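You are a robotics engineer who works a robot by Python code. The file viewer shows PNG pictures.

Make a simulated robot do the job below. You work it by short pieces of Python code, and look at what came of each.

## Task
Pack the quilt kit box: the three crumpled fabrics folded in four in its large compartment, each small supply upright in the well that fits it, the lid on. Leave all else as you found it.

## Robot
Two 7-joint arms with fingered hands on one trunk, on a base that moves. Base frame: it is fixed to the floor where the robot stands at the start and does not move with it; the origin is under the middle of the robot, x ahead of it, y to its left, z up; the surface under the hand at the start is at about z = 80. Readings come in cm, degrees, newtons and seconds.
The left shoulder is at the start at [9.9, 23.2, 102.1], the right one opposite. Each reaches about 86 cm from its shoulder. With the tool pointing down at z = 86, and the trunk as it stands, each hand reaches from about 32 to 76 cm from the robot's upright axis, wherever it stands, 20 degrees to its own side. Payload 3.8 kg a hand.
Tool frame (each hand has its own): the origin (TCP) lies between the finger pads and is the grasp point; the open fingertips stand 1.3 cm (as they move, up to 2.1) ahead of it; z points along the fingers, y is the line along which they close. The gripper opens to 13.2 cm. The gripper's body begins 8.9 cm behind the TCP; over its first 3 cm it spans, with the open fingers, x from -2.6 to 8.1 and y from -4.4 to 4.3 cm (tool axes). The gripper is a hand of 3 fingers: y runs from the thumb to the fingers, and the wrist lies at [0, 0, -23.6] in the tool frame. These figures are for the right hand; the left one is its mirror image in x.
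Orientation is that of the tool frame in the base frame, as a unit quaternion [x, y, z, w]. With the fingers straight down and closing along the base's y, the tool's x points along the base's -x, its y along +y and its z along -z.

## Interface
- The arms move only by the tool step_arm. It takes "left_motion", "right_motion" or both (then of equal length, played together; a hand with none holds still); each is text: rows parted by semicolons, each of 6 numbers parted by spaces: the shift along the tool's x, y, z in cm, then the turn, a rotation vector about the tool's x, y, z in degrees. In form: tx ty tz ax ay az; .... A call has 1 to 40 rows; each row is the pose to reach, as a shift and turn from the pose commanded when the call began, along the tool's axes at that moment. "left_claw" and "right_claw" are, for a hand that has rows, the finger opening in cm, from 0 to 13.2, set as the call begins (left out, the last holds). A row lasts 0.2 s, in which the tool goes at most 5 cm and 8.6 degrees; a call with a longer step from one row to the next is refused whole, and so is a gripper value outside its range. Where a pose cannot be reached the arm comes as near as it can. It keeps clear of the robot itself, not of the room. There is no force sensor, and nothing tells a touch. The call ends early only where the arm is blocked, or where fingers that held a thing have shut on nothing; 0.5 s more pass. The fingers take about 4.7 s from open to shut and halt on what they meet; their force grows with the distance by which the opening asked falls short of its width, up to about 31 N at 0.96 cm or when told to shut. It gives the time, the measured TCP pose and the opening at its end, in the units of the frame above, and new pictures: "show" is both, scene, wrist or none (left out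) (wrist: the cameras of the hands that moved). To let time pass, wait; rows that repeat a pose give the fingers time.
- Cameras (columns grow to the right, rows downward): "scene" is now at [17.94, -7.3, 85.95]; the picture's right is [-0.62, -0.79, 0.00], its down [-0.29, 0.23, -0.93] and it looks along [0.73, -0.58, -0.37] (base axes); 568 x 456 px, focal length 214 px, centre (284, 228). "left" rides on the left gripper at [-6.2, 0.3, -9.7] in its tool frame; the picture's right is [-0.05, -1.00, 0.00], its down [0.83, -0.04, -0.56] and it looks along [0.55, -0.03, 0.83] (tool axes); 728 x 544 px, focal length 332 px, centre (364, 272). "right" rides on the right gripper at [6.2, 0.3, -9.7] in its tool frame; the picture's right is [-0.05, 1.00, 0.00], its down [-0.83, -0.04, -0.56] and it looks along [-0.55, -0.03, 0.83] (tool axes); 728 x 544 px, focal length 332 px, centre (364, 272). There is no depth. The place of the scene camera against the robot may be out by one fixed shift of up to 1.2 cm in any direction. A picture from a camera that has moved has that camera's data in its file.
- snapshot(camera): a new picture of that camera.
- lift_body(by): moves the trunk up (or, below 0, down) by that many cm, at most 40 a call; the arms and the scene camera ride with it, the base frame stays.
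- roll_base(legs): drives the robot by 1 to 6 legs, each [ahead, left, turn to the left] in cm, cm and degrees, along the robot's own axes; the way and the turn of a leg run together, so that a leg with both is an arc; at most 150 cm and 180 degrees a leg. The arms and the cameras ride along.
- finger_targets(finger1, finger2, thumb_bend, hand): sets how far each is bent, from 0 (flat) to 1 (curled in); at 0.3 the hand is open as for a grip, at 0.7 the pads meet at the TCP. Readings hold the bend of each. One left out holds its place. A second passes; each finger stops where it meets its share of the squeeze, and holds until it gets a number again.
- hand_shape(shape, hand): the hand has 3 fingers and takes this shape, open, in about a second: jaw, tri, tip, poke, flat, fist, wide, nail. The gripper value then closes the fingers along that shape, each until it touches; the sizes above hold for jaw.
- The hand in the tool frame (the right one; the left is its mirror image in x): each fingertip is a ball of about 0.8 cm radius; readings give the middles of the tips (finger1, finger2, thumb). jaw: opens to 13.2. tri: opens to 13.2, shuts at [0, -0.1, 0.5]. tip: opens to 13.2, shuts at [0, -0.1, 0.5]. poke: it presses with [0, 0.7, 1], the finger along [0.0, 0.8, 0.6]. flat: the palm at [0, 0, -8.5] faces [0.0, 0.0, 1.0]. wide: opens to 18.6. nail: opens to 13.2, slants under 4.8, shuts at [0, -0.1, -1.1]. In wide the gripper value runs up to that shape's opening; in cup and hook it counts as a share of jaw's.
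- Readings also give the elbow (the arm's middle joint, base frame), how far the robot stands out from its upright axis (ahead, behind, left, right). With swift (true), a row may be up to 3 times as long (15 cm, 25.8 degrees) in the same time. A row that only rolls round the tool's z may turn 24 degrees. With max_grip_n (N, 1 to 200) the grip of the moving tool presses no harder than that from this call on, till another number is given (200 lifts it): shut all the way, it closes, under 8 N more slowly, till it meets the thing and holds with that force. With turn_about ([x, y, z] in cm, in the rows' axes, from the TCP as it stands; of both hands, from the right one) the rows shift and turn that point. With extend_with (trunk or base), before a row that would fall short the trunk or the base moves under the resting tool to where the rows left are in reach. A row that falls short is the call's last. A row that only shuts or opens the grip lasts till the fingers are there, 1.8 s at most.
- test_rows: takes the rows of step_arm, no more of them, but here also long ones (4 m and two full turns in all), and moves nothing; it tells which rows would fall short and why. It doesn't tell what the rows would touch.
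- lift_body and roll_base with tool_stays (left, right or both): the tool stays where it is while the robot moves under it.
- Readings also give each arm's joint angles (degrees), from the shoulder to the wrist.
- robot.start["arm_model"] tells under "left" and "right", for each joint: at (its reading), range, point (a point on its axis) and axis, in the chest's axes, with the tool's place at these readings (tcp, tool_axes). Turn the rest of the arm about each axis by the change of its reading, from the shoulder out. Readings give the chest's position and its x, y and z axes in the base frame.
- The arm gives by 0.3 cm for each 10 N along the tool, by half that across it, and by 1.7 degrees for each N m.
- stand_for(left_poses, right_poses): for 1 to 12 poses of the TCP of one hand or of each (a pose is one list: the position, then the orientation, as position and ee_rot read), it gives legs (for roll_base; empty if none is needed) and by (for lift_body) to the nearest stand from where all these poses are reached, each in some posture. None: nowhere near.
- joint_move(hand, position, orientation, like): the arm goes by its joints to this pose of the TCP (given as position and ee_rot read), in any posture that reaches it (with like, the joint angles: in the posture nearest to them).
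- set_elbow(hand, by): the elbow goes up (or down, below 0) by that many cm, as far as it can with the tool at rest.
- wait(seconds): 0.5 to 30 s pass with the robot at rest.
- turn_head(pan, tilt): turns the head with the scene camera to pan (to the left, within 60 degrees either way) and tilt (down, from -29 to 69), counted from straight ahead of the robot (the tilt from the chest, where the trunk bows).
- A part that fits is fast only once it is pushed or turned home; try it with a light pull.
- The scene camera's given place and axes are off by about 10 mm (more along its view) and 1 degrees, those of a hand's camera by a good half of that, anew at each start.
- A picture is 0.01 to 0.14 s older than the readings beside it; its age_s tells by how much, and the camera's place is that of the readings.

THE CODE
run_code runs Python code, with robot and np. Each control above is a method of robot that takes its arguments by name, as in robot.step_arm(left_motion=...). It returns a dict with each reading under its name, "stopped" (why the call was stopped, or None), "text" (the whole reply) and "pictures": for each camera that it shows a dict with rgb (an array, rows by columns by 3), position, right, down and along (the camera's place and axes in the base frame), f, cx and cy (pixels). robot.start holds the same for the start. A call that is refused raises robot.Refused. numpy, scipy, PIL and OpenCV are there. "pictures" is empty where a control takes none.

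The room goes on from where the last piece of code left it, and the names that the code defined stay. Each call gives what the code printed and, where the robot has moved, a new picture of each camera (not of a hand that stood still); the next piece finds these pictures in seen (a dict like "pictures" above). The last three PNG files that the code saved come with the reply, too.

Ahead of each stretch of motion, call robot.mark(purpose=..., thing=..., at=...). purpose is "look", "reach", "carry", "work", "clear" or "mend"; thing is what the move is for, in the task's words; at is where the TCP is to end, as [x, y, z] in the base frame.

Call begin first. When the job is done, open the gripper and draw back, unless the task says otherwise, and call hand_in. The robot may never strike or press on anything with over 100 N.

Request:
begin()

```text
The code runs in /workdir/runs/start0.
clock: 0.0
left_position: [44.02, -0.66, 101.79]
left_ee_rot: [-0.003, 1.0, 0.001, -0.001]
left_opening: 13.18
left_shape: jaw
left_bend: [0.3, 0.3, 0.3]
left_fingertips: [[-1.21, 7.44, 0.53], [1.2, 7.38, 0.5], [0.09, -7.59, 0.39]]
left_joint angles: [150.8, 45.7, -78.2, 90.9, -58.6, 99.4, -8.6]
left_elbow: [37.1, 27.71, 119.12]
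right_position: [29.29, -37.72, 99.29]
right_ee_rot: [0.0, 1.0, 0.001, 0.004]
right_opening: 13.18
right_shape: jaw
right_bend: [0.3, 0.3, 0.3]
right_fingertips: [[1.15, 7.46, 0.56], [-1.19, 7.41, 0.43], [-0.02, -7.48, 0.4]]
right_joint angles: [-59.0, 96.3, 126.6, 124.0, 124.4, -109.5, -46.7]
right_elbow: [7.5, -54.79, 111.18]
trunk travel left (down, up): [-30.5, 17.6]
robot x, y, heading: [0.04, -0.09, 0.2]
stands out: [53.0, 29.0, 34.0, 62.0]
chest position: [5.42, 0.0, 100.65]
chest axes: [[0.8461, 0.0, -0.533], [0.0, 1.0, 0.0], [0.533, 0.0, 0.8461]]
head pan, tilt: [-38.2, 21.6]
at 0 s; pictures: scene, right, left
```

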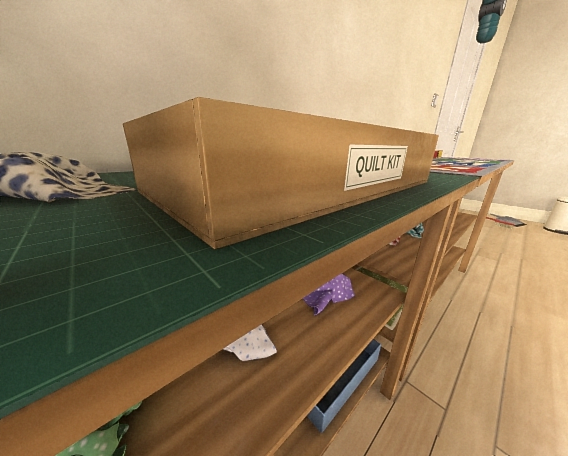

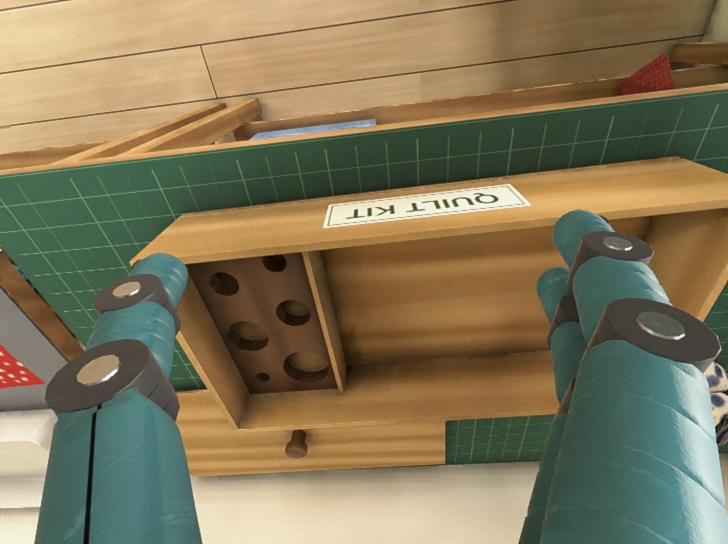

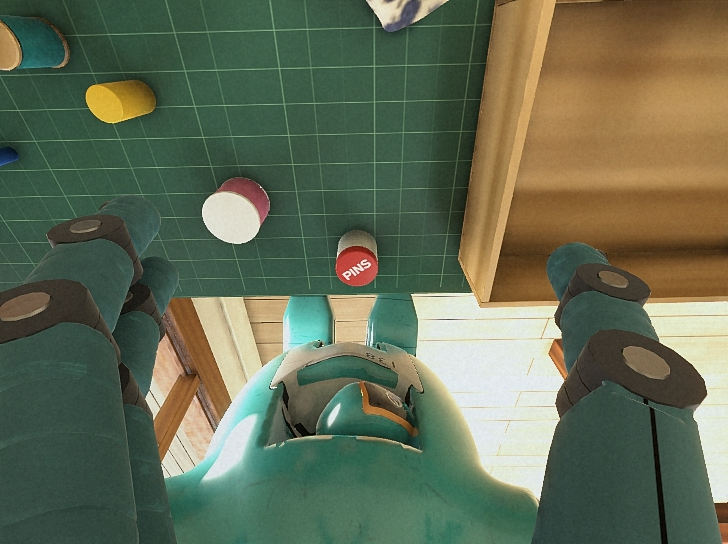

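```python
import pprint
s=robot.start
for k,v in s.items():
    if k=='pictures':
        for c,p in v.items():
            print(c,{a:(b if a!='rgb' else b.shape) for a,b in p.items()})
    elif k!='text': print(k, v)
print([m for m in dir(robot) if not m.startswith('_')])
import os; print(os.listdir('.'))
```

```text
stopped None
clock 0.0
left_position [44.02, -0.66, 101.79]
left_ee_rot [-0.003, 1.0, 0.001, -0.001]
left_opening 13.18
left_shape jaw
left_bend [0.3, 0.3, 0.3]
left_fingertips [[-1.21, 7.44, 0.53], [1.2, 7.38, 0.5], [0.09, -7.59, 0.39]]
left_joint angles [150.8, 45.7, -78.2, 90.9, -58.6, 99.4, -8.6]
left_elbow [37.1, 27.71, 119.12]
right_position [29.29, -37.72, 99.29]
right_ee_rot [0.0, 1.0, 0.001, 0.004]
right_opening 13.18
right_shape jaw
right_bend [0.3, 0.3, 0.3]
right_fingertips [[1.15, 7.46, 0.56], [-1.19, 7.41, 0.43], [-0.02, -7.48, 0.4]]
right_joint angles [-59.0, 96.3, 126.6, 124.0, 124.4, -109.5, -46.7]
right_elbow [7.5, -54.79, 111.18]
trunk travel left (down, up) [-30.5, 17.6]
robot x, y, heading [0.04, -0.09, 0.2]
stands out [53.0, 29.0, 34.0, 62.0]
chest position [5.42, 0.0, 100.65]
chest axes [[0.8461, 0.0, -0.533], [0.0, 1.0, 0.0], [0.533, 0.0, 0.8461]]
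head pan, tilt [-38.2, 21.6]
scene {'position': array([17.94, -7.3 , 85.95]), 'right': array([-0.6187, -0.7857,  0.    ]), 'down': array([-0.2887,  0.2273, -0.93  ]), 'along': array([ 0.7307, -0.5754, -0.3674]), 'f': 213.6, 'cx': 284.0, 'cy': 228.0, 'age_s': 0.116, 'rgb': (456, 568, 3)}
right {'position': array([ 22.98, -37.41, 108.93]), 'right': array([ 5.160e-02,  9.986e-01, -4.000e-04]), 'down': array([ 0.8254, -0.0425,  0.563 ]), 'along': array([ 0.5621, -0.0293, -0.8266]), 'f': 332.4, 'cx': 364.0, 'cy': 272.0, 'age_s': 0.106, 'rgb': (544, 728, 3)}
left {'position': array([ 50.27,  -0.3 , 111.58]), 'right': array([ 5.700e-02, -9.984e-01, -5.000e-04]), 'down': array([-0.8291, -0.0476,  0.557 ]), 'along': array([-0.5562, -0.0314, -0.8305]), 'f': 332.4, 'cx': 364.0, 'cy': 272.0, 'age_s': 0.119, 'rgb': (544, 728, 3)}
arm_model {'left': {'at': [150.78, 45.69, -78.16, 90.87, -58.55, 99.44, -8.57], 'range': [[-66.0, 170.0], [-23.0, 147.0], [-147.0, 147.0], [2.0, 144.0], [-164.0, 164.0], [-115.0, 115.0], [-172.0, 172.0]], 'point': [[2.0, 17.39, 0.0], [3.0, 23.16, 3.65], [7.15, 25.38, 12.1], [16.97, 27.68, 32.5], [18.65, 19.02, 37.17], [19.51, -0.71, 41.57], [22.43, -0.7, 36.91]], 'axis': [[0.0, -0.9553, -0.2955], [-0.8727, -0.1443, 0.4664], [-0.429, -0.2292, -0.8737], [0.902, -0.0563, -0.4281], [-0.0424, 0.9751, -0.2176], [0.8372, 0.1536, 0.5249], [-0.531, -0.0021, 0.8474]], 'slides': [False, False, False, False, False, False, False], 'tcp': [32.06, -0.66, 21.55], 'tool_axes': [[-0.8474, -0.0045, -0.531], [-0.005, 1.0, -0.0006], [0.531, 0.0021, -0.8474]]}, 'right': {'at': [-59.03, 96.28, 126.61, 124.05, 124.42, -109.51, -46.73], 'range': [[-66.0, 170.0], [-23.0, 147.0], [-147.0, 147.0], [2.0, 144.0], [-164.0, 164.0], [-115.0, 115.0], [-172.0, 172.0]], 'point': [[2.0, -17.39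, 0.0], [0.25, -24.0, 0.95], [-1.32, -33.35, 2.85], [-3.89, -54.8, 10.02], [0.1, -50.81, 18.25], [8.12, -37.75, 31.46], [11.1, -37.74, 26.83]], 'axis': [[0.0, -0.9553, 0.2955], [-0.5146, 0.2534, 0.8191], [-0.1623, -0.9669, 0.1971], [-0.9152, 0.2222, 0.3363], [0.3965, 0.6456, 0.6527], [0.5767, -0.7283, 0.37], [0.5408, 0.0009, -0.8411]], 'slides': [False, False, False, False, False, False, False], 'tcp': [20.91, -37.72, 11.58], 'tool_axes': [[-0.8411, 0.0003, -0.5408], [-0.0002, 1.0, 0.001], [0.5408, 0.0009, -0.8411]]}}
['Refused', 'start']
['now.json', '.link', '.new', '.mark', '.shown', 'printed.txt', 'pics']
at 0 s; pictures: none, as the robot has not moved
```

```python
from PIL import Image, ImageDraw
import cv2
from scipy.spatial.transform import Rotation as R
def save(p,name,scale=1,box=None):
    im=Image.fromarray(p['rgb'] if isinstance(p,dict) else p)
    if box: im=im.crop(box)
    if scale!=1: im=im.resize((int(im.width*scale),int(im.height*scale)),Image.LANCZOS)
    im.save(name)
def brief(r):
    for k in ['stopped','clock','left_position','left_ee_rot','left_opening','right_position','right_ee_rot','right_opening','trunk travel left (down, up)','robot x, y, heading','chest position']:
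        if k in r: print(k,r[k])
P0=dict(robot.start['pictures'])
robot.mark(purpose='look',thing='the table with the quilt kit',at=[44,-0.7,119])
r=robot.lift_body(by=17.5)
print(r['text'])
r=robot.turn_head(pan=0,tilt=30)
print(r['text'])
```

```text
clock: 2.8
left_position: [44.25, -0.62, 118.99]
left_ee_rot: [-0.002, 1.0, 0.001, -0.003]
left_opening: 13.18
left_shape: jaw
left_bend: [0.3, 0.3, 0.3]
left_fingertips: [[-1.21, 7.44, 0.53], [1.2, 7.38, 0.5], [0.09, -7.59, 0.39]]
left_joint angles: [117.0, 33.7, -67.3, 74.1, -69.8, 105.9, -19.5]
left_elbow: [31.99, 25.1, 133.6]
right_position: [29.49, -37.78, 116.6]
right_ee_rot: [-0.002, 1.0, -0.001, 0.004]
right_opening: 13.18
right_shape: jaw
right_bend: [0.3, 0.3, 0.3]
right_fingertips: [[1.15, 7.46, 0.56], [-1.19, 7.41, 0.43], [-0.02, -7.48, 0.4]]
right_joint angles: [-24.4, 113.3, 59.9, 112.8, 121.2, -103.4, -52.6]
right_elbow: [5.0, -53.21, 131.69]
trunk travel left (down, up): [-48.0, 0.1]
robot x, y, heading: [0.05, -0.09, 0.2]
stands out: [53.0, 28.0, 32.0, 61.0]
chest position: [-1.54, -0.01, 118.28]
chest axes: [[0.9919, 0.0001, -0.1272], [-0.0001, 1.0, 0.0001], [0.1272, -0.0001, 0.9919]]
head pan, tilt: [-38.2, 21.6]
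clock: 4.2
left_position: [44.06, -0.61, 119.22]
left_ee_rot: [-0.002, 1.0, 0.001, -0.001]
left_opening: 13.18
left_shape: jaw
left_bend: [0.3, 0.3, 0.3]
left_fingertips: [[-1.21, 7.44, 0.53], [1.2, 7.38, 0.5], [0.09, -7.59, 0.39]]
left_joint angles: [117.2, 33.8, -67.3, 74.3, -69.8, 106.0, -19.4]
left_elbow: [32.01, 25.1, 133.8]
right_position: [29.3, -37.77, 116.76]
right_ee_rot: [-0.002, 1.0, -0.001, 0.006]
right_opening: 13.18
right_shape: jaw
right_bend: [0.3, 0.3, 0.3]
right_fingertips: [[1.15, 7.46, 0.56], [-1.19, 7.41, 0.43], [-0.02, -7.48, 0.4]]
right_joint angles: [-24.3, 113.1, 60.1, 112.8, 121.2, -103.5, -52.5]
right_elbow: [5.0, -53.21, 131.69]
trunk travel left (down, up): [-48.0, 0.1]
robot x, y, heading: [0.04, -0.09, 0.2]
stands out: [53.0, 28.0, 32.0, 61.0]
chest position: [-1.71, 0.01, 118.26]
chest axes: [[0.9921, 0.0, -0.1257], [0.0, 1.0, 0.0], [0.1257, 0.0, 0.9921]]
head pan, tilt: [0.0, 29.9]
at 4 s; pictures: scene, right, left
```

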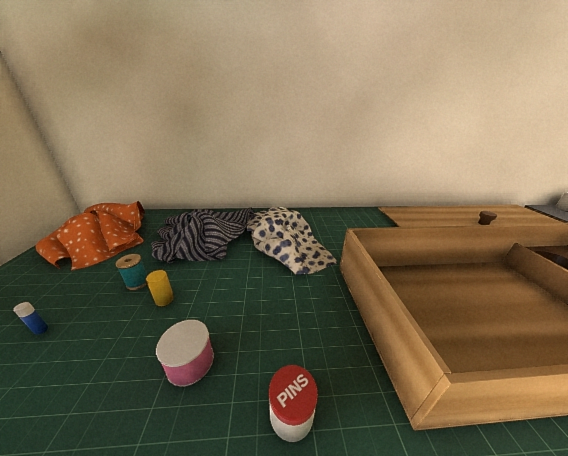

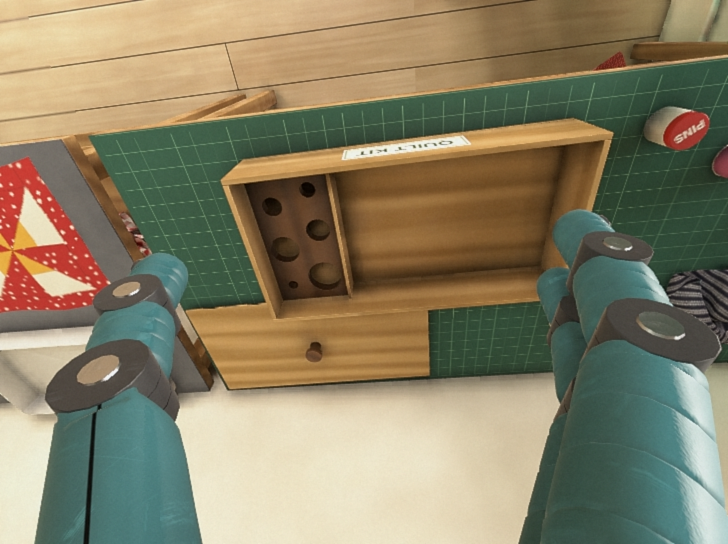

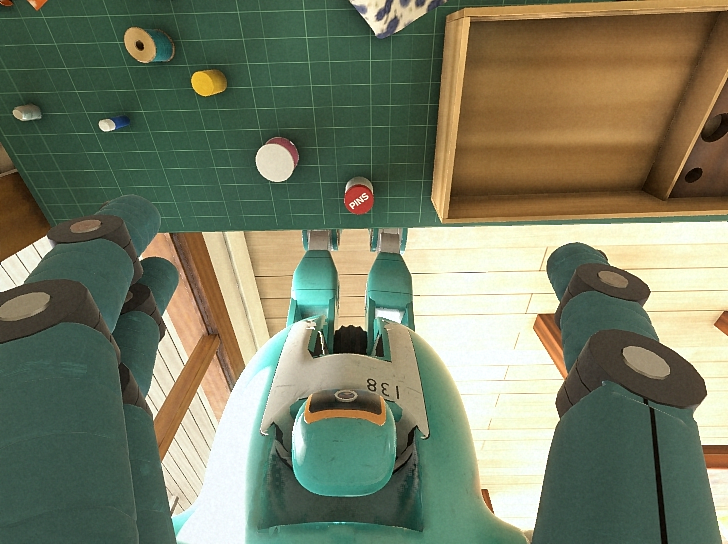

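```python
P1=dict(seen)
for c,p in P1.items(): print(c,{a:b for a,b in p.items() if a!='rgb'})
robot.mark(purpose='look',thing='fabrics, supplies, box and lid',at=[44,-0.7,119])
r=robot.turn_head(pan=35,tilt=30); SL=r['pictures']['scene']
r=robot.turn_head(pan=-38,tilt=30); SR=r['pictures']['scene']
save(SL,'a.png',2); save(SR,'b.png',2); save(P1['scene'],'c.png',2)
for p in (SL,SR): print({a:b for a,b in p.items() if a!='rgb'})
```

```text
scene {'position': array([ 22.22,  -0.  , 105.38]), 'right': array([-1.e-04, -1.e+00,  0.e+00]), 'down': array([-4.986e-01,  1.000e-04, -8.668e-01]), 'along': array([ 8.668e-01, -1.000e-04, -4.986e-01]), 'f': 213.6, 'cx': 284.0, 'cy': 228.0, 'age_s': 0.124}
right {'position': array([ 22.96, -37.46, 126.38]), 'right': array([ 0.0476,  0.9988, -0.0028]), 'down': array([ 0.8237, -0.0377,  0.5658]), 'along': array([ 0.565 , -0.0292, -0.8246]), 'f': 332.4, 'cx': 364.0, 'cy': 272.0, 'age_s': 0.115}
left {'position': array([ 50.3 ,  -0.25, 129.02]), 'right': array([ 0.0564, -0.9985, -0.    ]), 'down': array([-0.8291, -0.0469,  0.5571]), 'along': array([-0.5562, -0.0314, -0.8305]), 'f': 332.4, 'cx': 364.0, 'cy': 272.0, 'age_s': 0.094}
{'position': array([ 20.16,   6.53, 105.38]), 'right': array([ 0.5728, -0.8197,  0.    ]), 'down': array([-0.4087, -0.2856, -0.8668]), 'along': array([ 0.7105,  0.4966, -0.4986]), 'f': 213.6, 'cx': 284.0, 'cy': 228.0, 'age_s': 0.1}
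{'position': array([ 19.81,  -7.  , 105.38]), 'right': array([-0.6143, -0.7891,  0.    ]), 'down': array([-0.3934,  0.3062, -0.8669]), 'along': array([ 0.684 , -0.5325, -0.4986]), 'f': 213.6, 'cx': 284.0, 'cy': 228.0, 'age_s': 0.116}
at 7 s; pictures: scene, a.png, b.png, c.png
```

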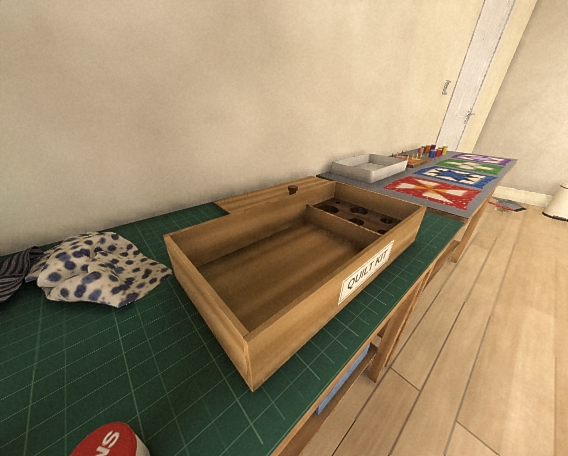

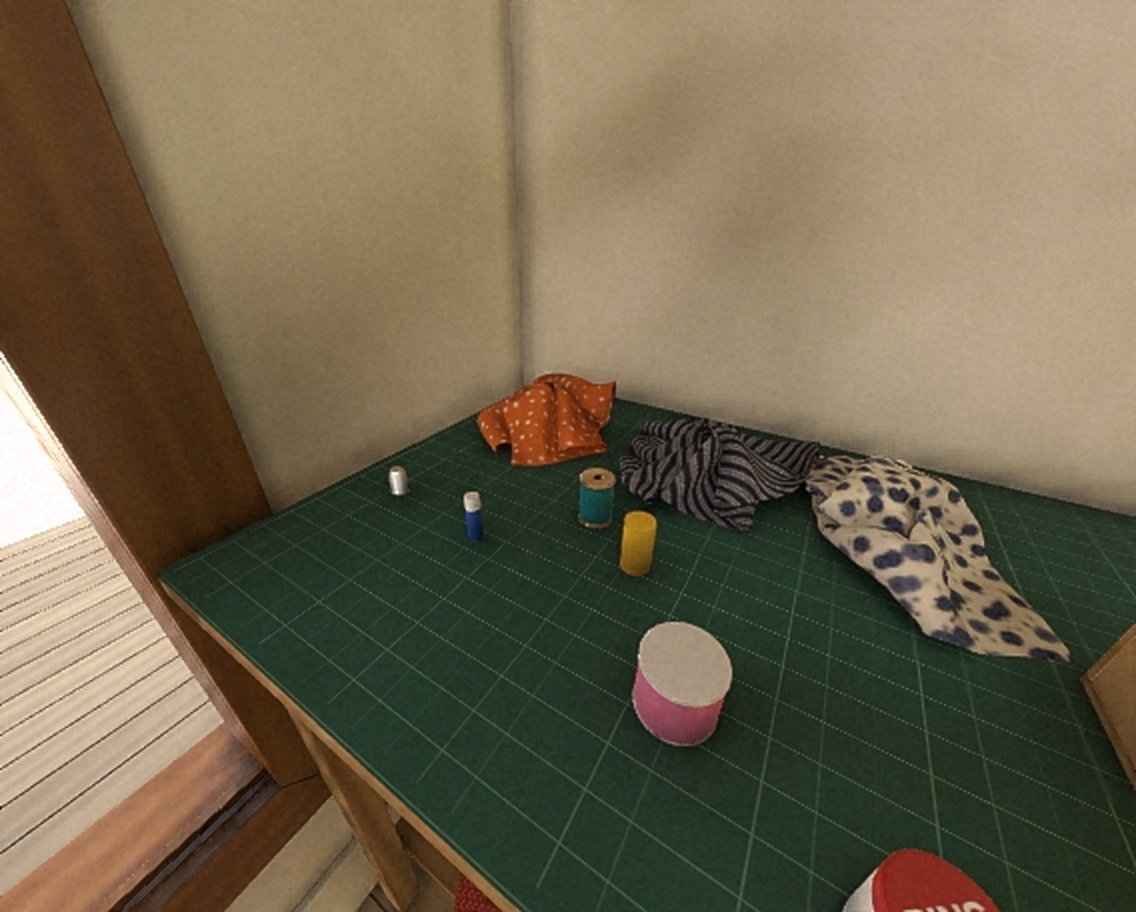

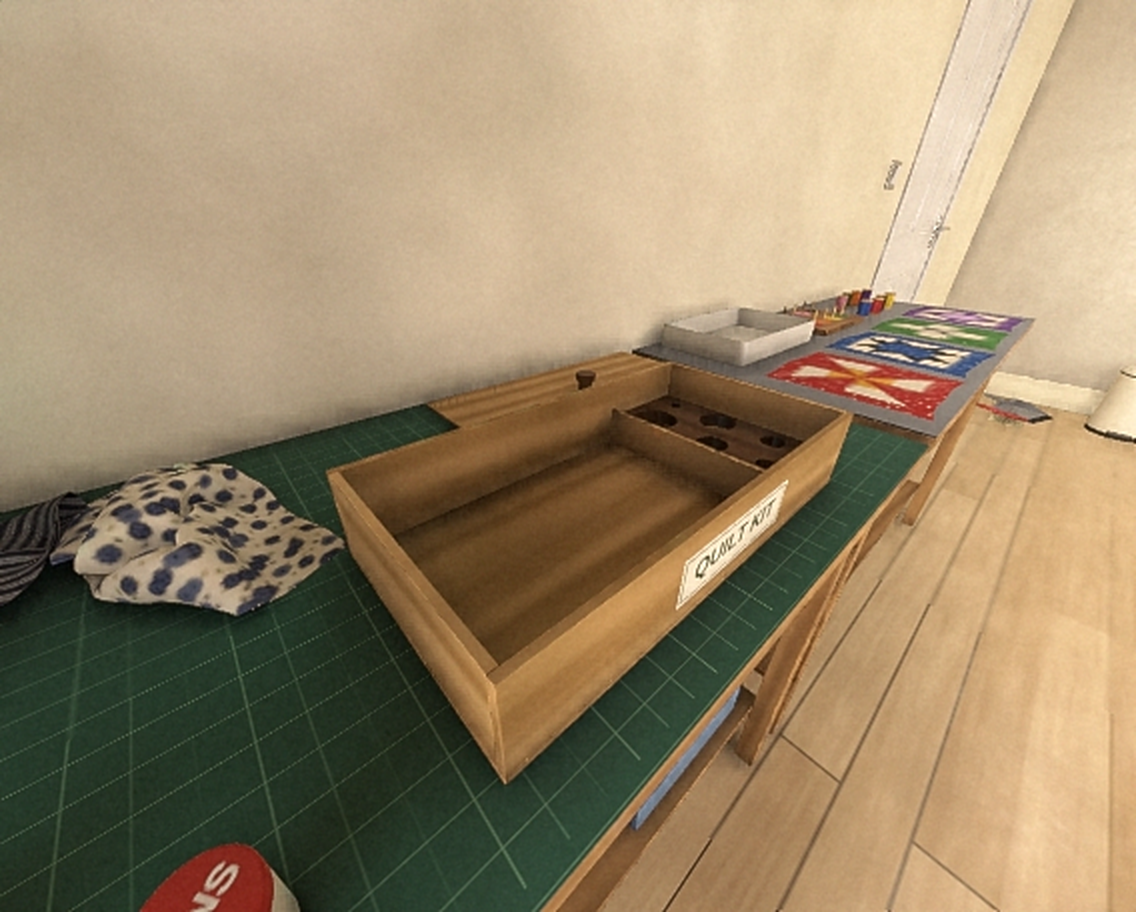

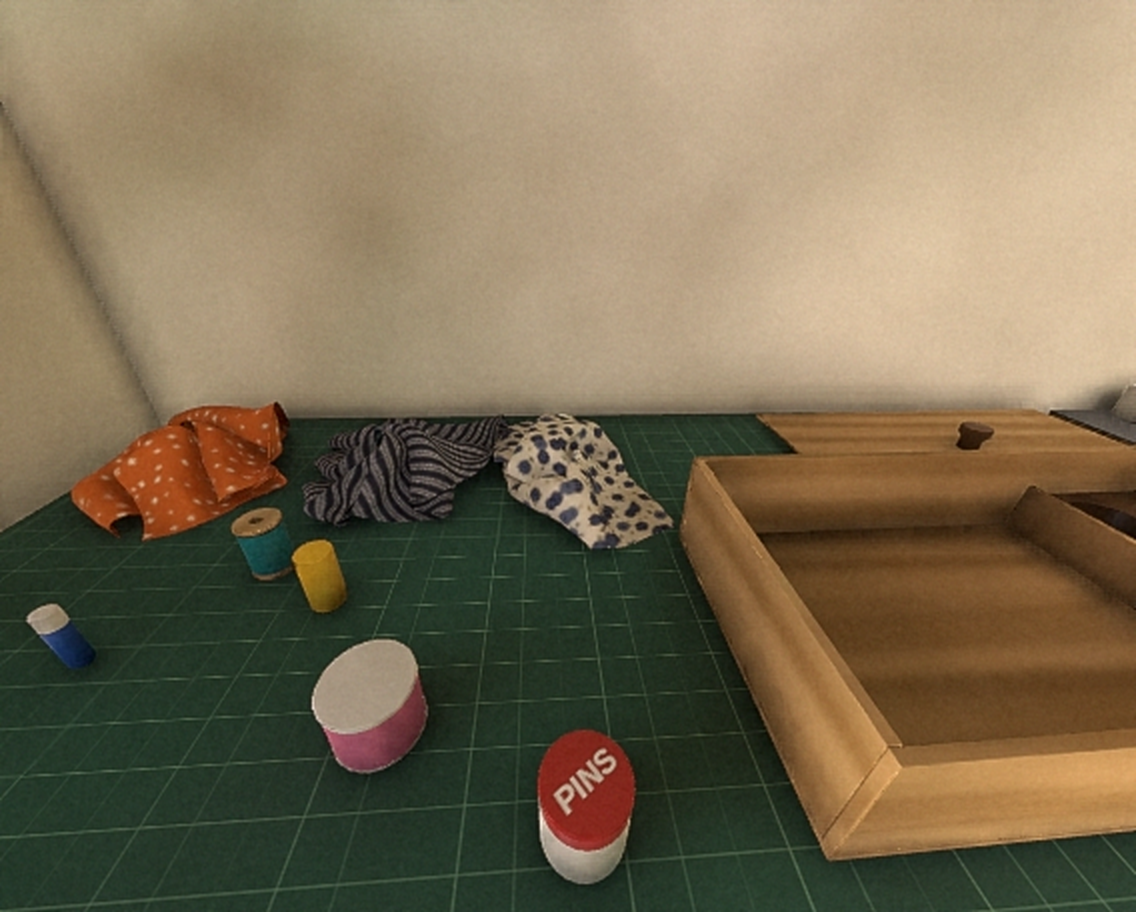

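```python
def ray(p,u,v):
    d=np.array(p['along'])+np.array(p['right'])*(u-p['cx'])/p['f']+np.array(p['down'])*(v-p['cy'])/p['f']
    return np.array(p['position'],float), d/np.linalg.norm(d)
def onz(p,u,v,z):
    o,d=ray(p,u,v); return o+d*(z-o[2])/d[2]
def proj(p,X):
    X=np.asarray(X,float)-np.array(p['position'])
    zc=X@np.array(p['along'])
    return np.stack([p['cx']+p['f']*(X@np.array(p['right']))/zc, p['cy']+p['f']*(X@np.array(p['down']))/zc],-1)
def tri(obs):
    A=np.zeros((3,3));b=np.zeros(3)
    for p,u,v in obs:
        o,d=ray(p,u,v);M=np.eye(3)-np.outer(d,d);A+=M;b+=M@o
    X=np.linalg.solve(A,b)
    return X,[np.round(proj(p,X)-[u,v],1) for p,u,v in obs]
def ortho(p,z,xr,yr,s=10,grid=5,name=None):
    # image: up = +x, left = +y
    xs=np.arange(xr[1],xr[0],-1/s); ys=np.arange(yr[1],yr[0],-1/s)
    Y,X=np.meshgrid(ys,xs)
    Pw=np.stack([X,Y,np.full_like(X,z)],-1)
    uv=proj(p,Pw).astype(np.float32)-0.5
    zc=(Pw-np.array(p['position']))@np.array(p['along'])
    uv[zc<=0]=-10
    im=cv2.remap(p['rgb'],uv[...,0],uv[...,1],cv2.INTER_CUBIC)
    im=Image.fromarray(im); d=ImageDraw.Draw(im,'RGBA')
    if grid:
        for x in np.arange(np.ceil(xr[0]/grid)*grid,xr[1],grid):
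            r_=(xr[1]-x)*s; d.line([(0,r_),(im.width,r_)],fill=(255,255,0,70)); d.text((2,r_-10),f'{x:g}',fill=(255,255,0,255))
        for y in np.arange(np.ceil(yr[0]/grid)*grid,yr[1],grid):
            c=(yr[1]-y)*s; d.line([(c,0),(c,im.height)],fill=(255,255,0,70)); d.text((c+2,2),f'{y:g}',fill=(255,255,0,255))
    if name: im.save(name)
    return im
ortho(P1['left'],80,(20,95),(-50,65),10,name='a.png')
ortho(P1['right'],80,(20,100),(-95,10),10,name='b.png')
ortho(SL,80,(20,100),(-30,75),10,name='c.png')
```

```text
at 7 s; pictures: a.png, b.png, c.png
```

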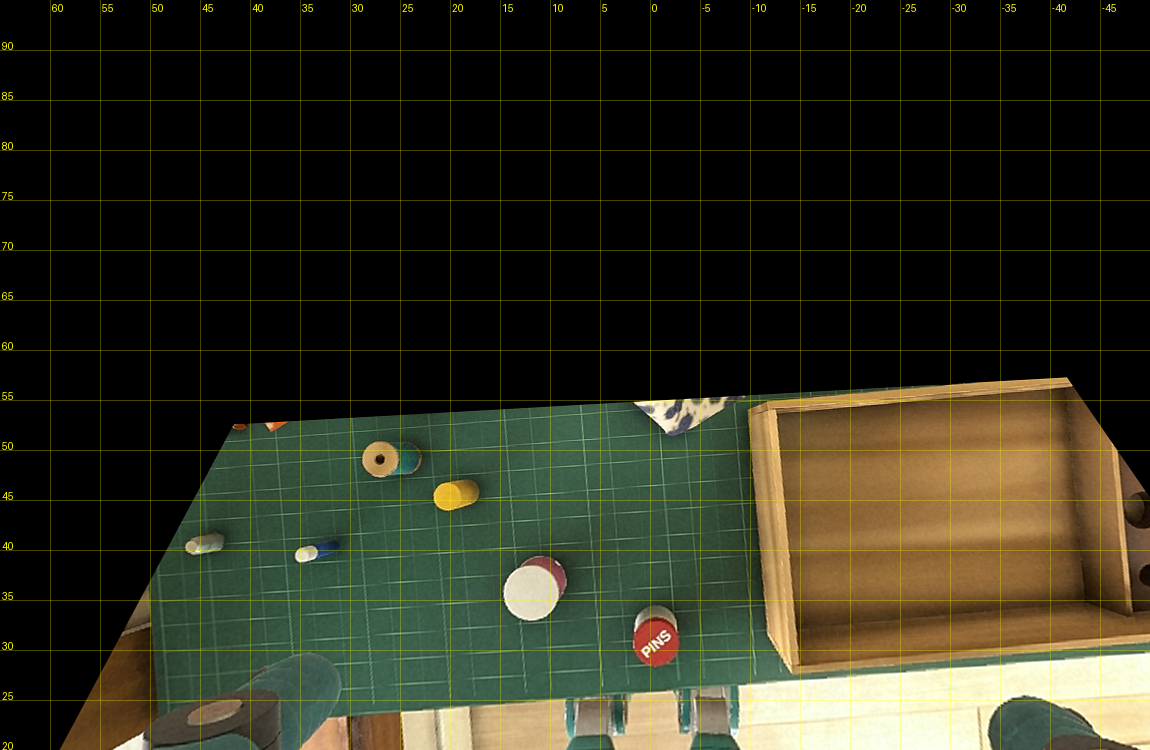

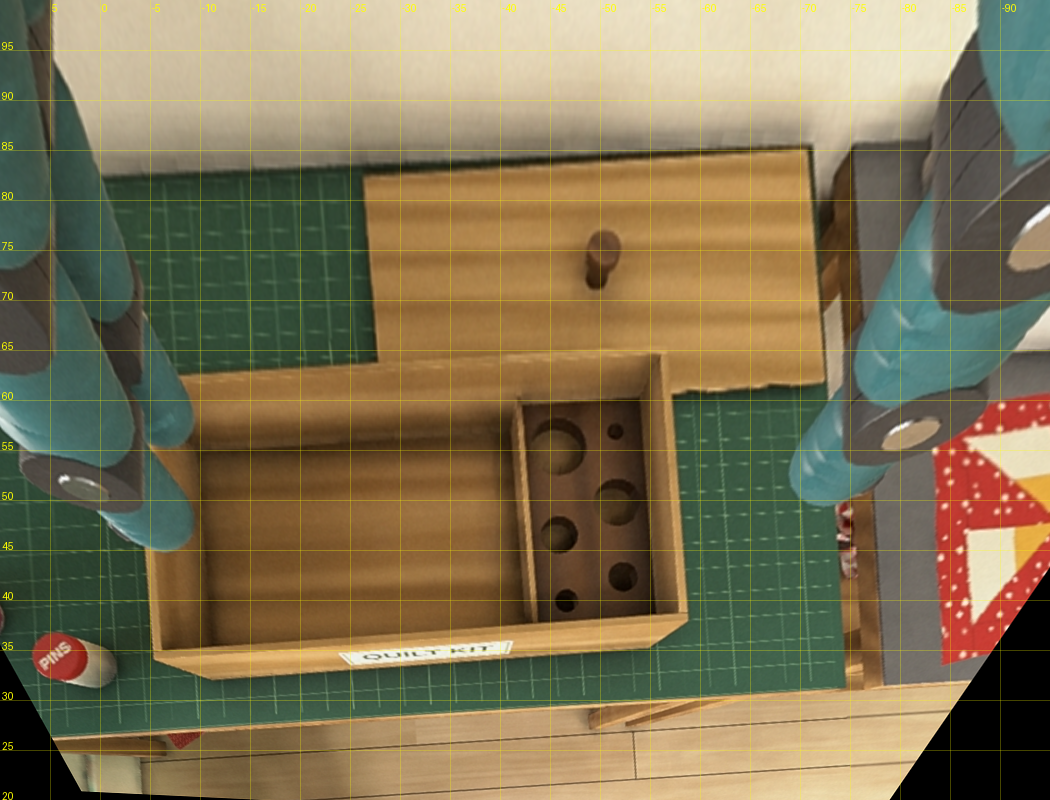

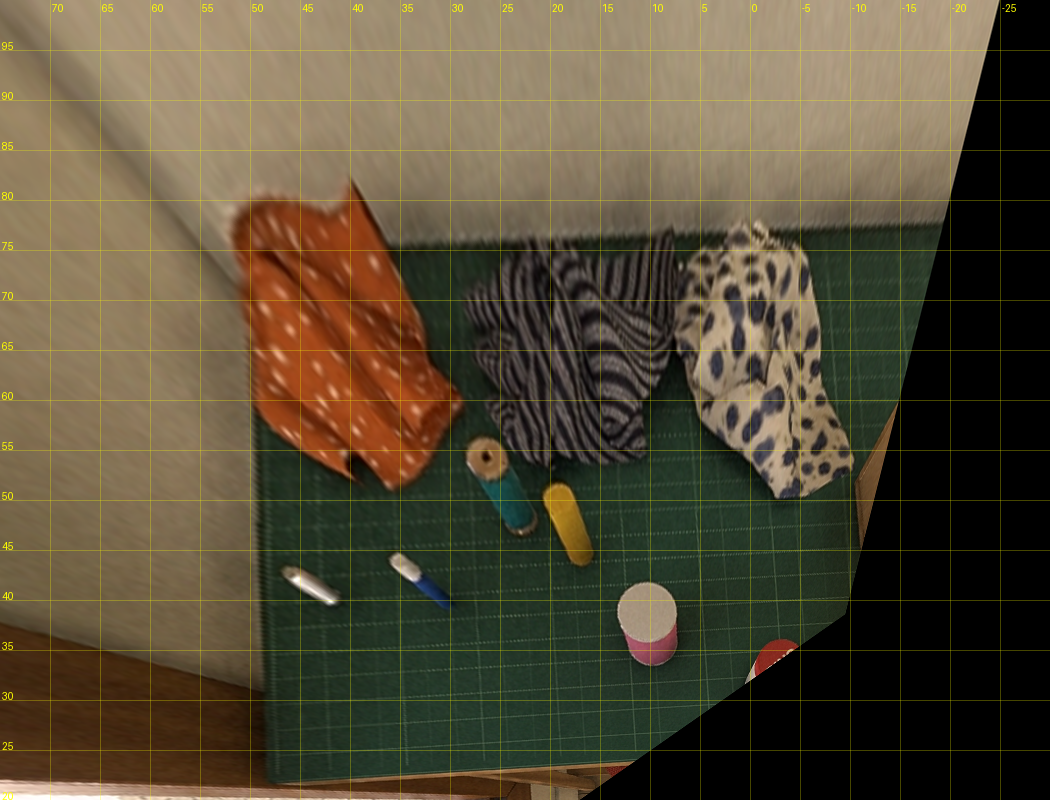

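```python
def crop(p,box,scale,name=None,step=20,pts=None):
    im=Image.fromarray(p['rgb']).crop(box); im=im.resize((int(im.width*scale),int(im.height*scale)),Image.BICUBIC)
    d=ImageDraw.Draw(im,'RGBA')
    if step:
        for u in range(int(np.ceil(box[0]/step)*step),box[2],step):
            x=(u-box[0])*scale; d.line([(x,0),(x,8)],fill=(255,255,0,255)); d.text((x+2,8),str(u),fill=(255,255,0,255))
            for v in range(int(np.ceil(box[1]/step)*step),box[3],step):
                y=(v-box[1])*scale; d.line([(x-2,y),(x+2,y)],fill=(0,255,255,160)); d.line([(x,y-2),(x,y+2)],fill=(0,255,255,160))
        for v in range(int(np.ceil(box[1]/step)*step),box[3],step):
            y=(v-box[1])*scale; d.line([(0,y),(8,y)],fill=(255,255,0,255)); d.text((10,y-5),str(v),fill=(255,255,0,255))
    if pts is not None:
        for q in np.reshape(pts,(-1,2)):
            x=(q[0]-box[0])*scale;y=(q[1]-box[1])*scale; d.ellipse([x-1.2,y-1.2,x+1.2,y+1.2],fill=(255,0,255,255))
    if name: im.save(name)
    return im
crop(P0['right'],(120,200,380,470),4,'a.png')
crop(P1['right'],(200,140,400,380),4,'b.png')
crop(P0['left'],(0,0,400,310),3,'c.png')
```

```text
at 7 s; pictures: a.png, b.png, c.png
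```

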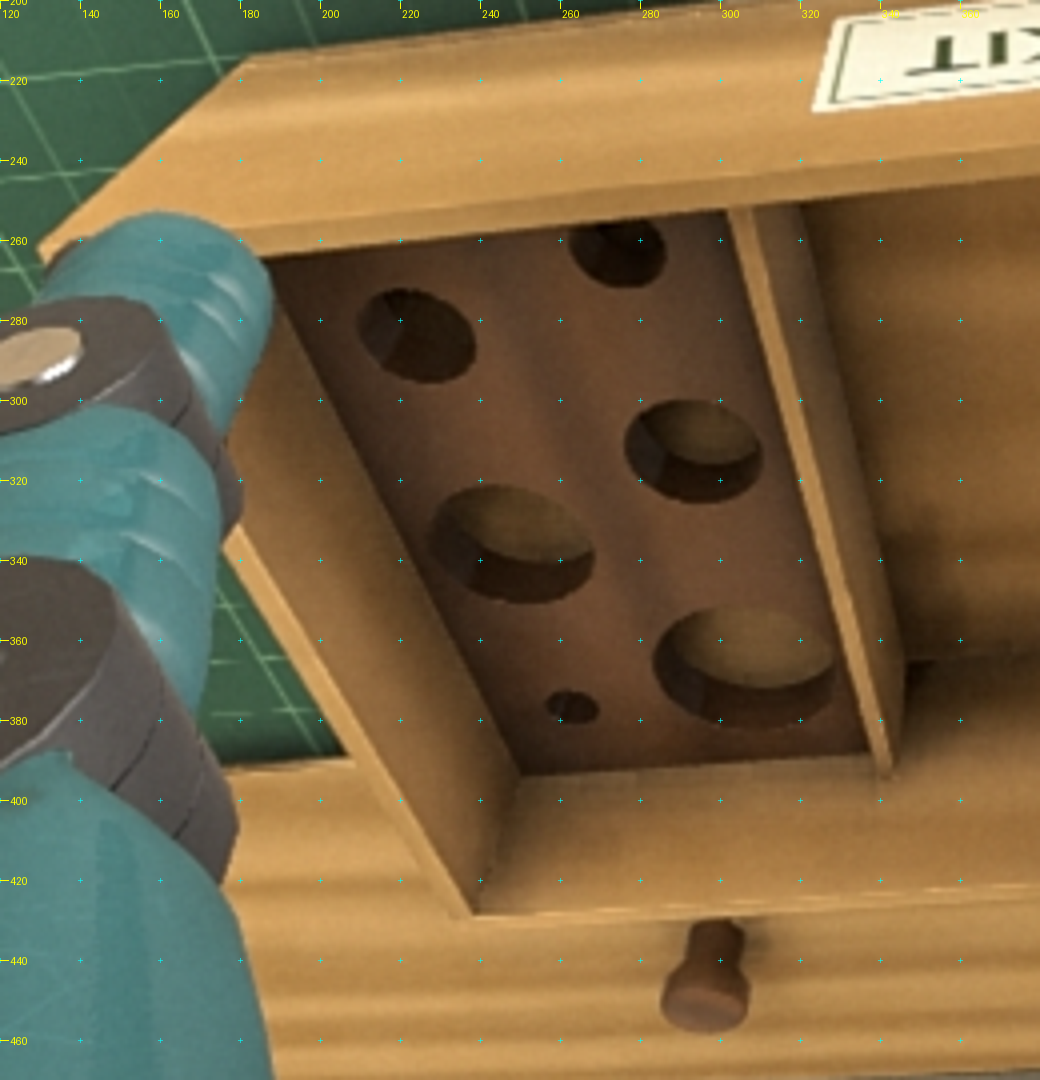

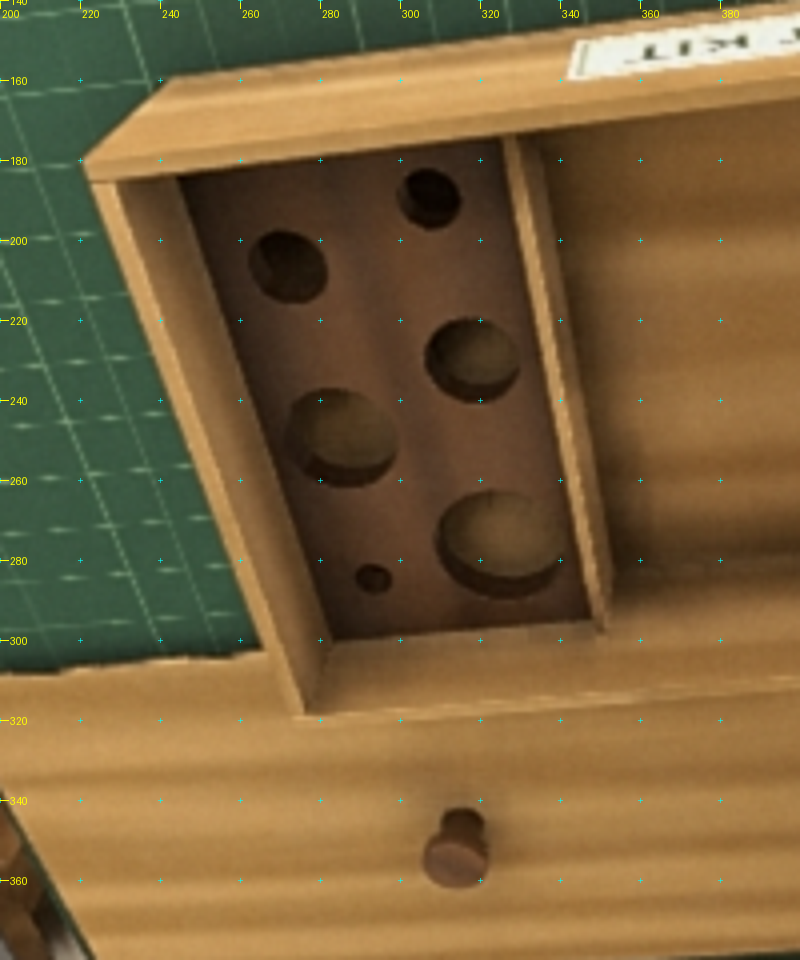

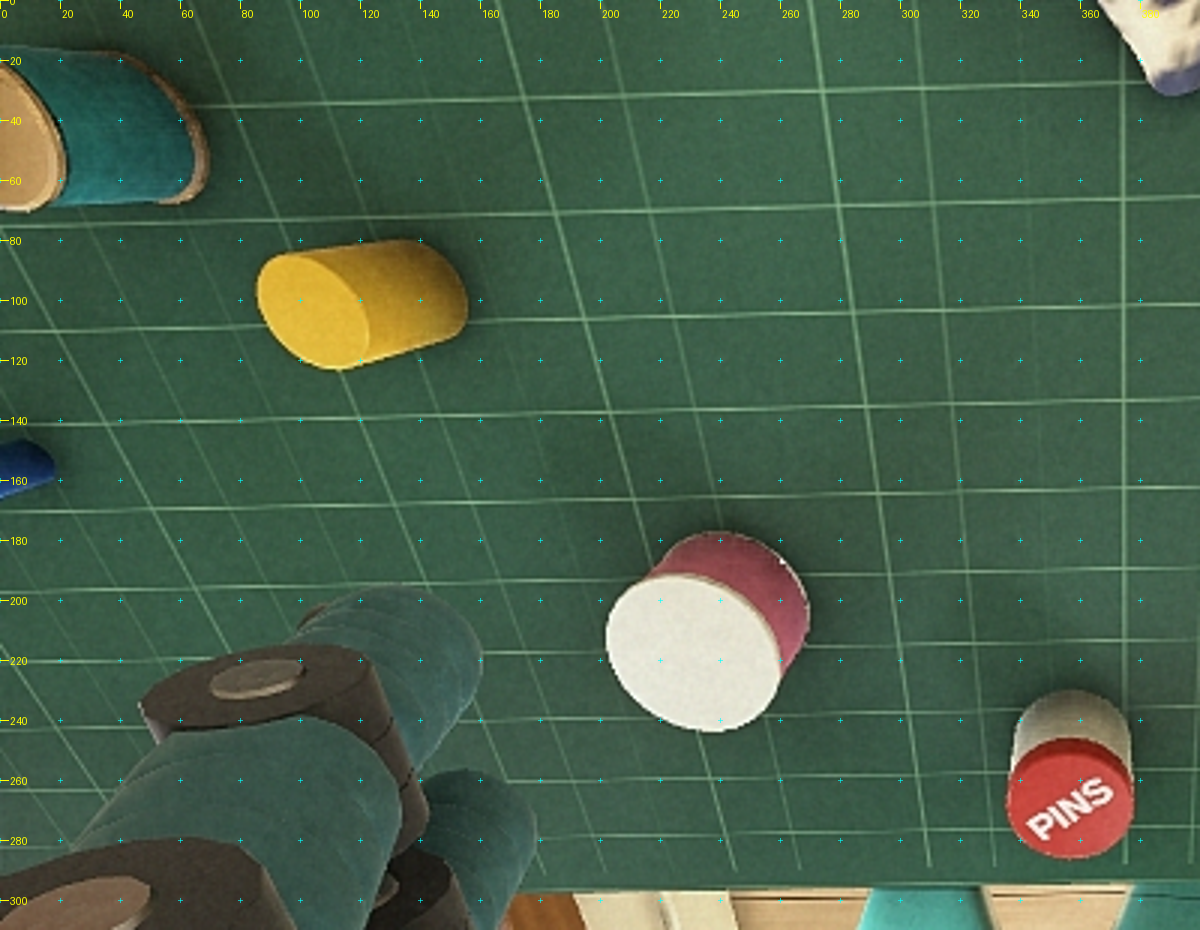

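```python
from scipy.ndimage import map_coordinates, gaussian_filter
from scipy.optimize import least_squares
R0,R1,L0,L1,S1=P0['right'],P1['right'],P0['left'],P1['left'],P1['scene']
def fimg(p):
    if '_f' not in p: p['_f']=np.stack([gaussian_filter(p['rgb'][...,c].astype(float),0.6) for c in range(3)],-1)
    return p['_f']
def samp(p,uv):
    f=fimg(p); return np.stack([map_coordinates(f[...,c],[uv[...,1]-0.5,uv[...,0]-0.5],order=1,mode='nearest') for c in range(3)],-1)
def circ(c,n=72,a0=0,a1=360):
    t=np.radians(np.linspace(a0,a1,n,endpoint=False)); return np.stack([c[0]+c[3]*np.cos(t),c[1]+c[3]*np.sin(t),np.full(n,c[2])],-1)
def edgepts(p,c,w=3,a0=0,a1=360,n=72):
    uv=proj(p,circ(c,n,a0,a1)); uv2=proj(p,circ(c,n,a0+0.5,a1+0.5)); t=uv2-uv; t/=np.linalg.norm(t,axis=1)[:,None]; nn=np.stack([t[:,1],-t[:,0]],-1)
    s=np.arange(-w,w+.01,0.25)
    prof=samp(p,uv[:,None,:]+s[None,:,None]*nn[:,None,:])
    g=np.linalg.norm(prof[:,2:]-prof[:,:-2],axis=-1); k=g.argmax(1)
    ok=(k>0)&(k<g.shape[1]-1)
    return (uv+s[k+1][:,None]*nn)[ok], g.max(1)[ok]
def fitcirc(ps,c,free=(0,1,2,3),w=3,it=3,arcs=None):
    c=np.array(c,float); free=list(free)
    for i in range(it):
        E=[edgepts(p,c,w if i==0 else min(w,2),*(arcs[j] if arcs else (0,360)))[0] for j,p in enumerate(ps)]
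        def res(v):
            cc=c.copy(); cc[free]=v; out=[]
            for p,e in zip(ps,E):
                o=np.array(p['position']); d=np.array(p['along'])+np.outer((e[:,0]-p['cx'])/p['f'],p['right'])+np.outer((e[:,1]-p['cy'])/p['f'],p['down'])
                X=o+d*((cc[2]-o[2])/d[:,2])[:,None]
                out.append((np.hypot(X[:,0]-cc[0],X[:,1]-cc[1])-cc[3])*p['f']/np.linalg.norm(cc[:3]-o))
            return np.concatenate(out)
        sol=least_squares(res,c[free],loss='cauchy',f_scale=0.4); c[free]=sol.x
    return c, float(np.median(abs(sol.fun)))
np.set_printoptions(precision=2,suppress=True,linewidth=160)
W={}
for n,a,b,r0 in [('thimble',(274.3,260),(307.3,189.7),1.05),('yellow',(224.3,283.8),(272,206.7),1.35),('spool',(293.5,312.7),(318,230),1.75),('pins',(248,336),(285.3,249.3),2.1),('ribbon',(306,367),(325,276),2.6),('blue',(263.3,376.8),(293.3,284.7),0.75)]:
    X,e=tri([(R0,*a),(R1,*b)]); c,m=fitcirc([R0,R1],[*X,r0]); W[n]=c; print(n,X,e,c,2*c[3],m)
for n,a,b in [('box near right top',(129.5,260.5),(220.8,180.3)),('near right bottom',(182,215.7),(243,159.5)),('far right inner top',(238.5,428.3),(276,318.3)),('far right block',(250.5,394),(283.3,300)),('divider far top',(341.5,393.3),(350.5,298)),('knob',(296,452),(314,356.3)),('label',(323,227.7),(342,160))]:
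    print(n,*tri([(R0,*a),(R1,*b)]))
crop(L1,(0,0,480,240),2.5,'a.png')
crop(R1,(380,100,728,400),3,'b.png')
```

```text
thimble [ 38.38 -46.    83.96] [array([2.2, 0.9]), array([-1.4, -0.8])] [ 38.01 -45.9   84.78   1.02] 2.042576832585009 0.3191918841795141
yellow [ 40.32 -50.93  84.53] [array([1.6, 0.8]), array([-1. , -0.7])] [ 40.26 -51.02  84.57   1.32] 2.6301583644923077 0.28225327293463015
spool [ 44.22 -45.25  84.33] [array([1.7, 0.4]), array([-1.1, -0.4])] [ 44.64 -45.57  83.87   1.73] 3.450642045117287 0.20671520974937774
pins [ 47.05 -50.41  84.45] [array([1.8, 0.6]), array([-1.2, -0.5])] [ 47.15 -50.63  84.36   2.12] 4.234904629430101 0.33272540169909
ribbon [ 52.17 -45.19  84.35] [array([1.7, 0.3]), array([-1.2, -0.3])] [ 52.61 -45.42  84.     2.62] 5.246289108712359 0.30273784104825496
blue [ 53.61 -50.34  84.35] [array([1.4, 0.3]), array([-1. , -0.3])] [ 53.52 -50.48  84.38   0.73] 1.4648309118718106 0.25969112845174386
box near right top [ 35.01 -54.82  88.71] [array([2.2, 1.6]), array([-1.1, -1.2])]
near right bottom [ 34.79 -54.32  81.45] [array([0.8, 0.6]), array([-0.4, -0.5])]
far right inner top [ 56.74 -52.73  88.59] [array([1.2, 0.2]), array([-0.8, -0.3])]
far right block [ 56.49 -52.46  84.48] [array([1.6, 0.4]), array([-1.1, -0.4])]
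divider far top [ 56.28 -41.54  84.91] [array([1.9, 0.1]), array([-1.4, -0.2])]
knob [ 70.44 -49.39  84.17] [array([1.5, 0.2]), array([-1.1, -0.2])]
label [ 33.98 -40.85  86.82] [array([2.4, 0.6]), array([-1.4, -0.5])]
at 7 s; pictures: a.png, b.png
```

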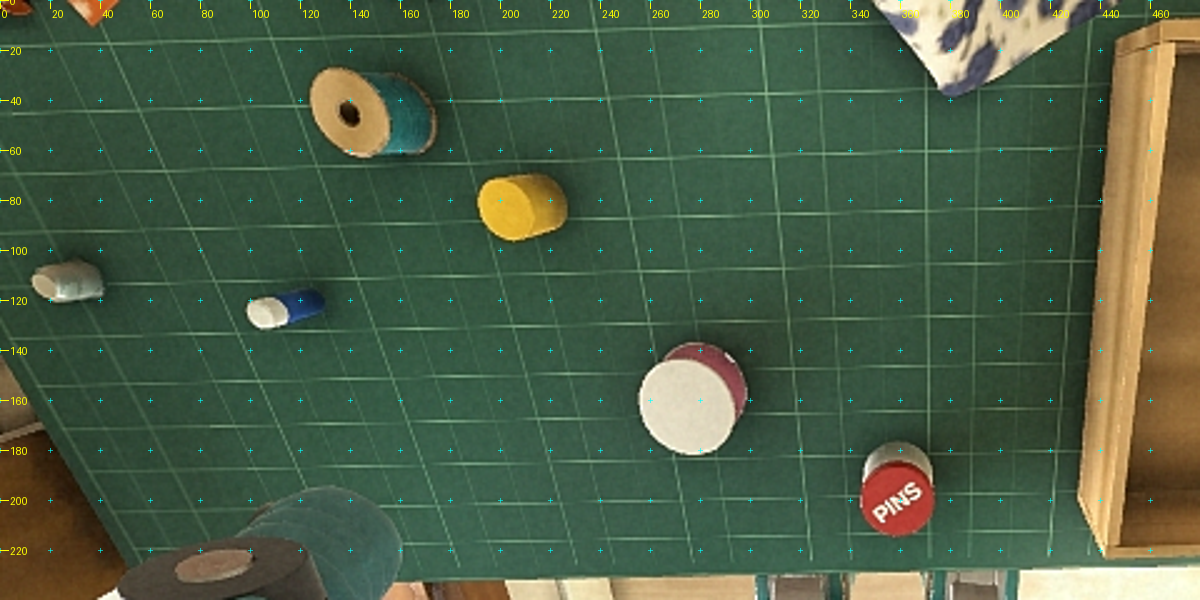

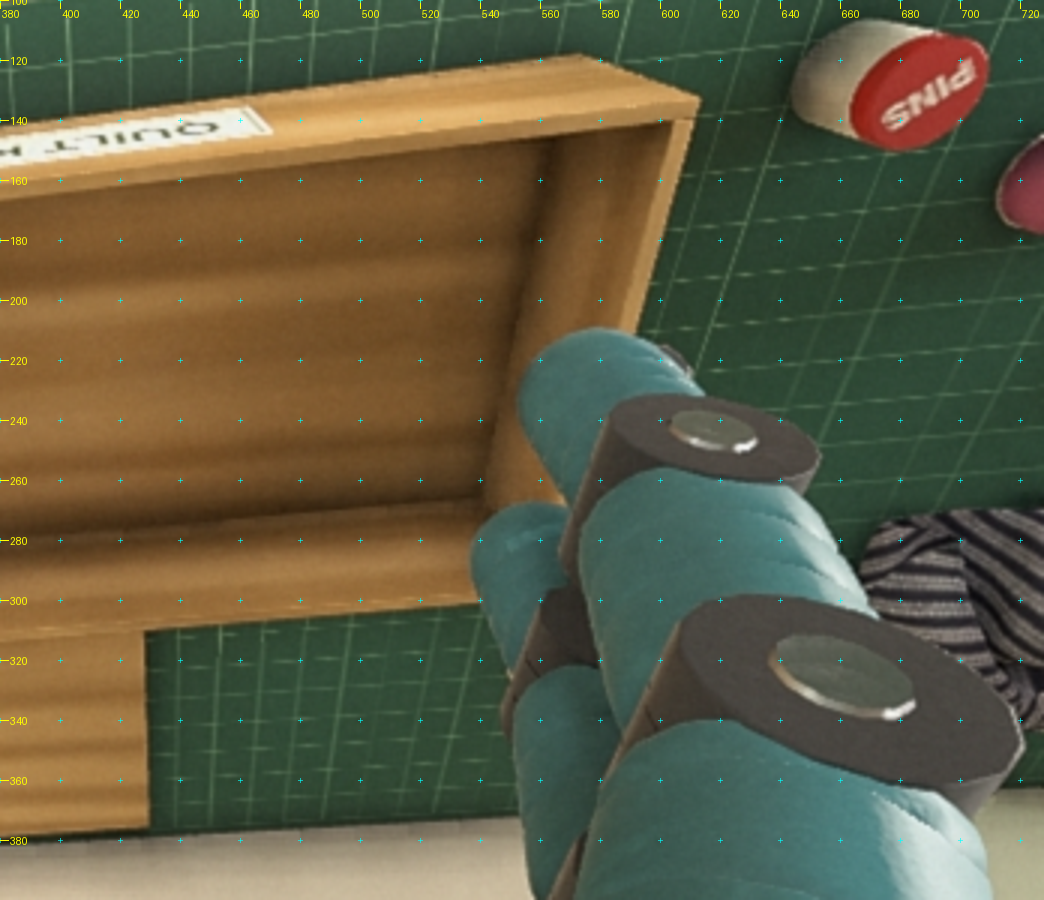

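```python
for n,obs,r0 in [('pins',[(L0,357,266),(L1,358.8,199)],1.95),('ribbon',[(L0,231,217.5),(L1,275,162.3)],2.5),('yellow',[(L0,104.3,103.5),(L1,203,83.3)],1.2)]:
    X,e=tri(obs); c,m=fitcirc([L0,L1],[*X,r0]); print(n,X,e,c,2*c[3],m)
print('pins LR',*tri([(L0,357,266),(L1,358.8,199),(R1,686.5,130)]))
print('grid',*tri([(L0,374.5,27.5),(L1,370.3,35.3)]))
print('grid',*tri([(L0,290,136),(L1,316.5,107.3)]))
print('grid',*tri([(L0,186,70.7),(L1,251,63)]))
print('box near-left bottom',*tri([(L1,431.5,199),(R1,574,118)]),*tri([(L0,458,259),(L1,431.5,199)]))
print('box near-left top',*tri([(L1,441,222.5),(R1,613,133)]),*tri([(L0,480,307),(L1,441,222.5)]))
for n,a,b in [('spool',(140,45.3),(257/2+170,0)),]:
    pass
crop(SL,(180,215,380,380),5,'a.png')
print(tri([(L1,140,45.3),(SL,298.5,238.5),(S1,129,260.5)]))
print(tri([(L1,106,125),(SL,236,248),(S1,23,307)]))
print(tri([(L1,203,83.3),(SL,320,260),(S1,157,276.5)]))
print(tri([(L1,275,162.3),(SL,343,333),(S1,183,343)]))
```

```text
pins [32.76 -0.56 84.45] [array([-0.5,  0. ]), array([0.3, 0. ])] [32.37 -0.57 83.79  2.21] 4.421216512138952 0.2949774462156632
ribbon [37.18 10.82 84.34] [array([-0.1, -0. ]), array([0., 0.])] [37.01 10.84 84.3   2.52] 5.036728792508115 0.23243086675530605
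yellow [45.98 18.08 85.12] [array([0., 0.]), array([-0.,  0.])] [45.86 18.27 84.87  1.25] 2.4946906195305565 0.1715135174229817
pins LR [33.02 -0.53 85.01] [array([-0.8,  0.9]), array([ 0.2, -0.3]), array([-0.8,  0.2])]
grid [51.66 -0.95 80.95] [array([-0.5, -0.3]), array([0.3, 0.3])]
grid [43.86  5.48 82.26] [array([0.6, 0.6]), array([-0.4, -0.4])]
grid [48.13 13.2  81.96] [array([-0. , -0.1]), array([-0. ,  0.1])]
box near-left bottom [ 31.92 -11.56  80.81] [array([-0.2,  0.2]), array([-0.3,  0.2])] [ 31.94 -11.57  80.79] [array([ 0.1, -0. ]), array([-0.1,  0. ])]
box near-left top [ 31.94 -11.52  88.91] [array([ 0.4, -0.4]), array([ 0.6, -0.6])] [ 31.9  -11.55  88.89] [array([-0.8,  0.3]), array([ 0.5, -0.3])]
(array([49.22, 24.31, 83.96]), [array([4.7, 0.5]), array([-3.5, -1.9]), array([ 2.6, -0.5])])
(array([40.43, 31.69, 83.74]), [array([1.7, 0.6]), array([-3.1, -1.4]), array([ 6.2, -1.2])])
(array([45.8 , 18.14, 83.82]), [array([4.2, 0.8]), array([-4.2, -1.9]), array([ 2.7, -1. ])])
(array([36.52, 10.66, 82.75]), [array([4.2, 1.7]), array([-7.8, -4.4]), array([ 4.8, -2.3])])
at 7 s; pictures: a.png
```

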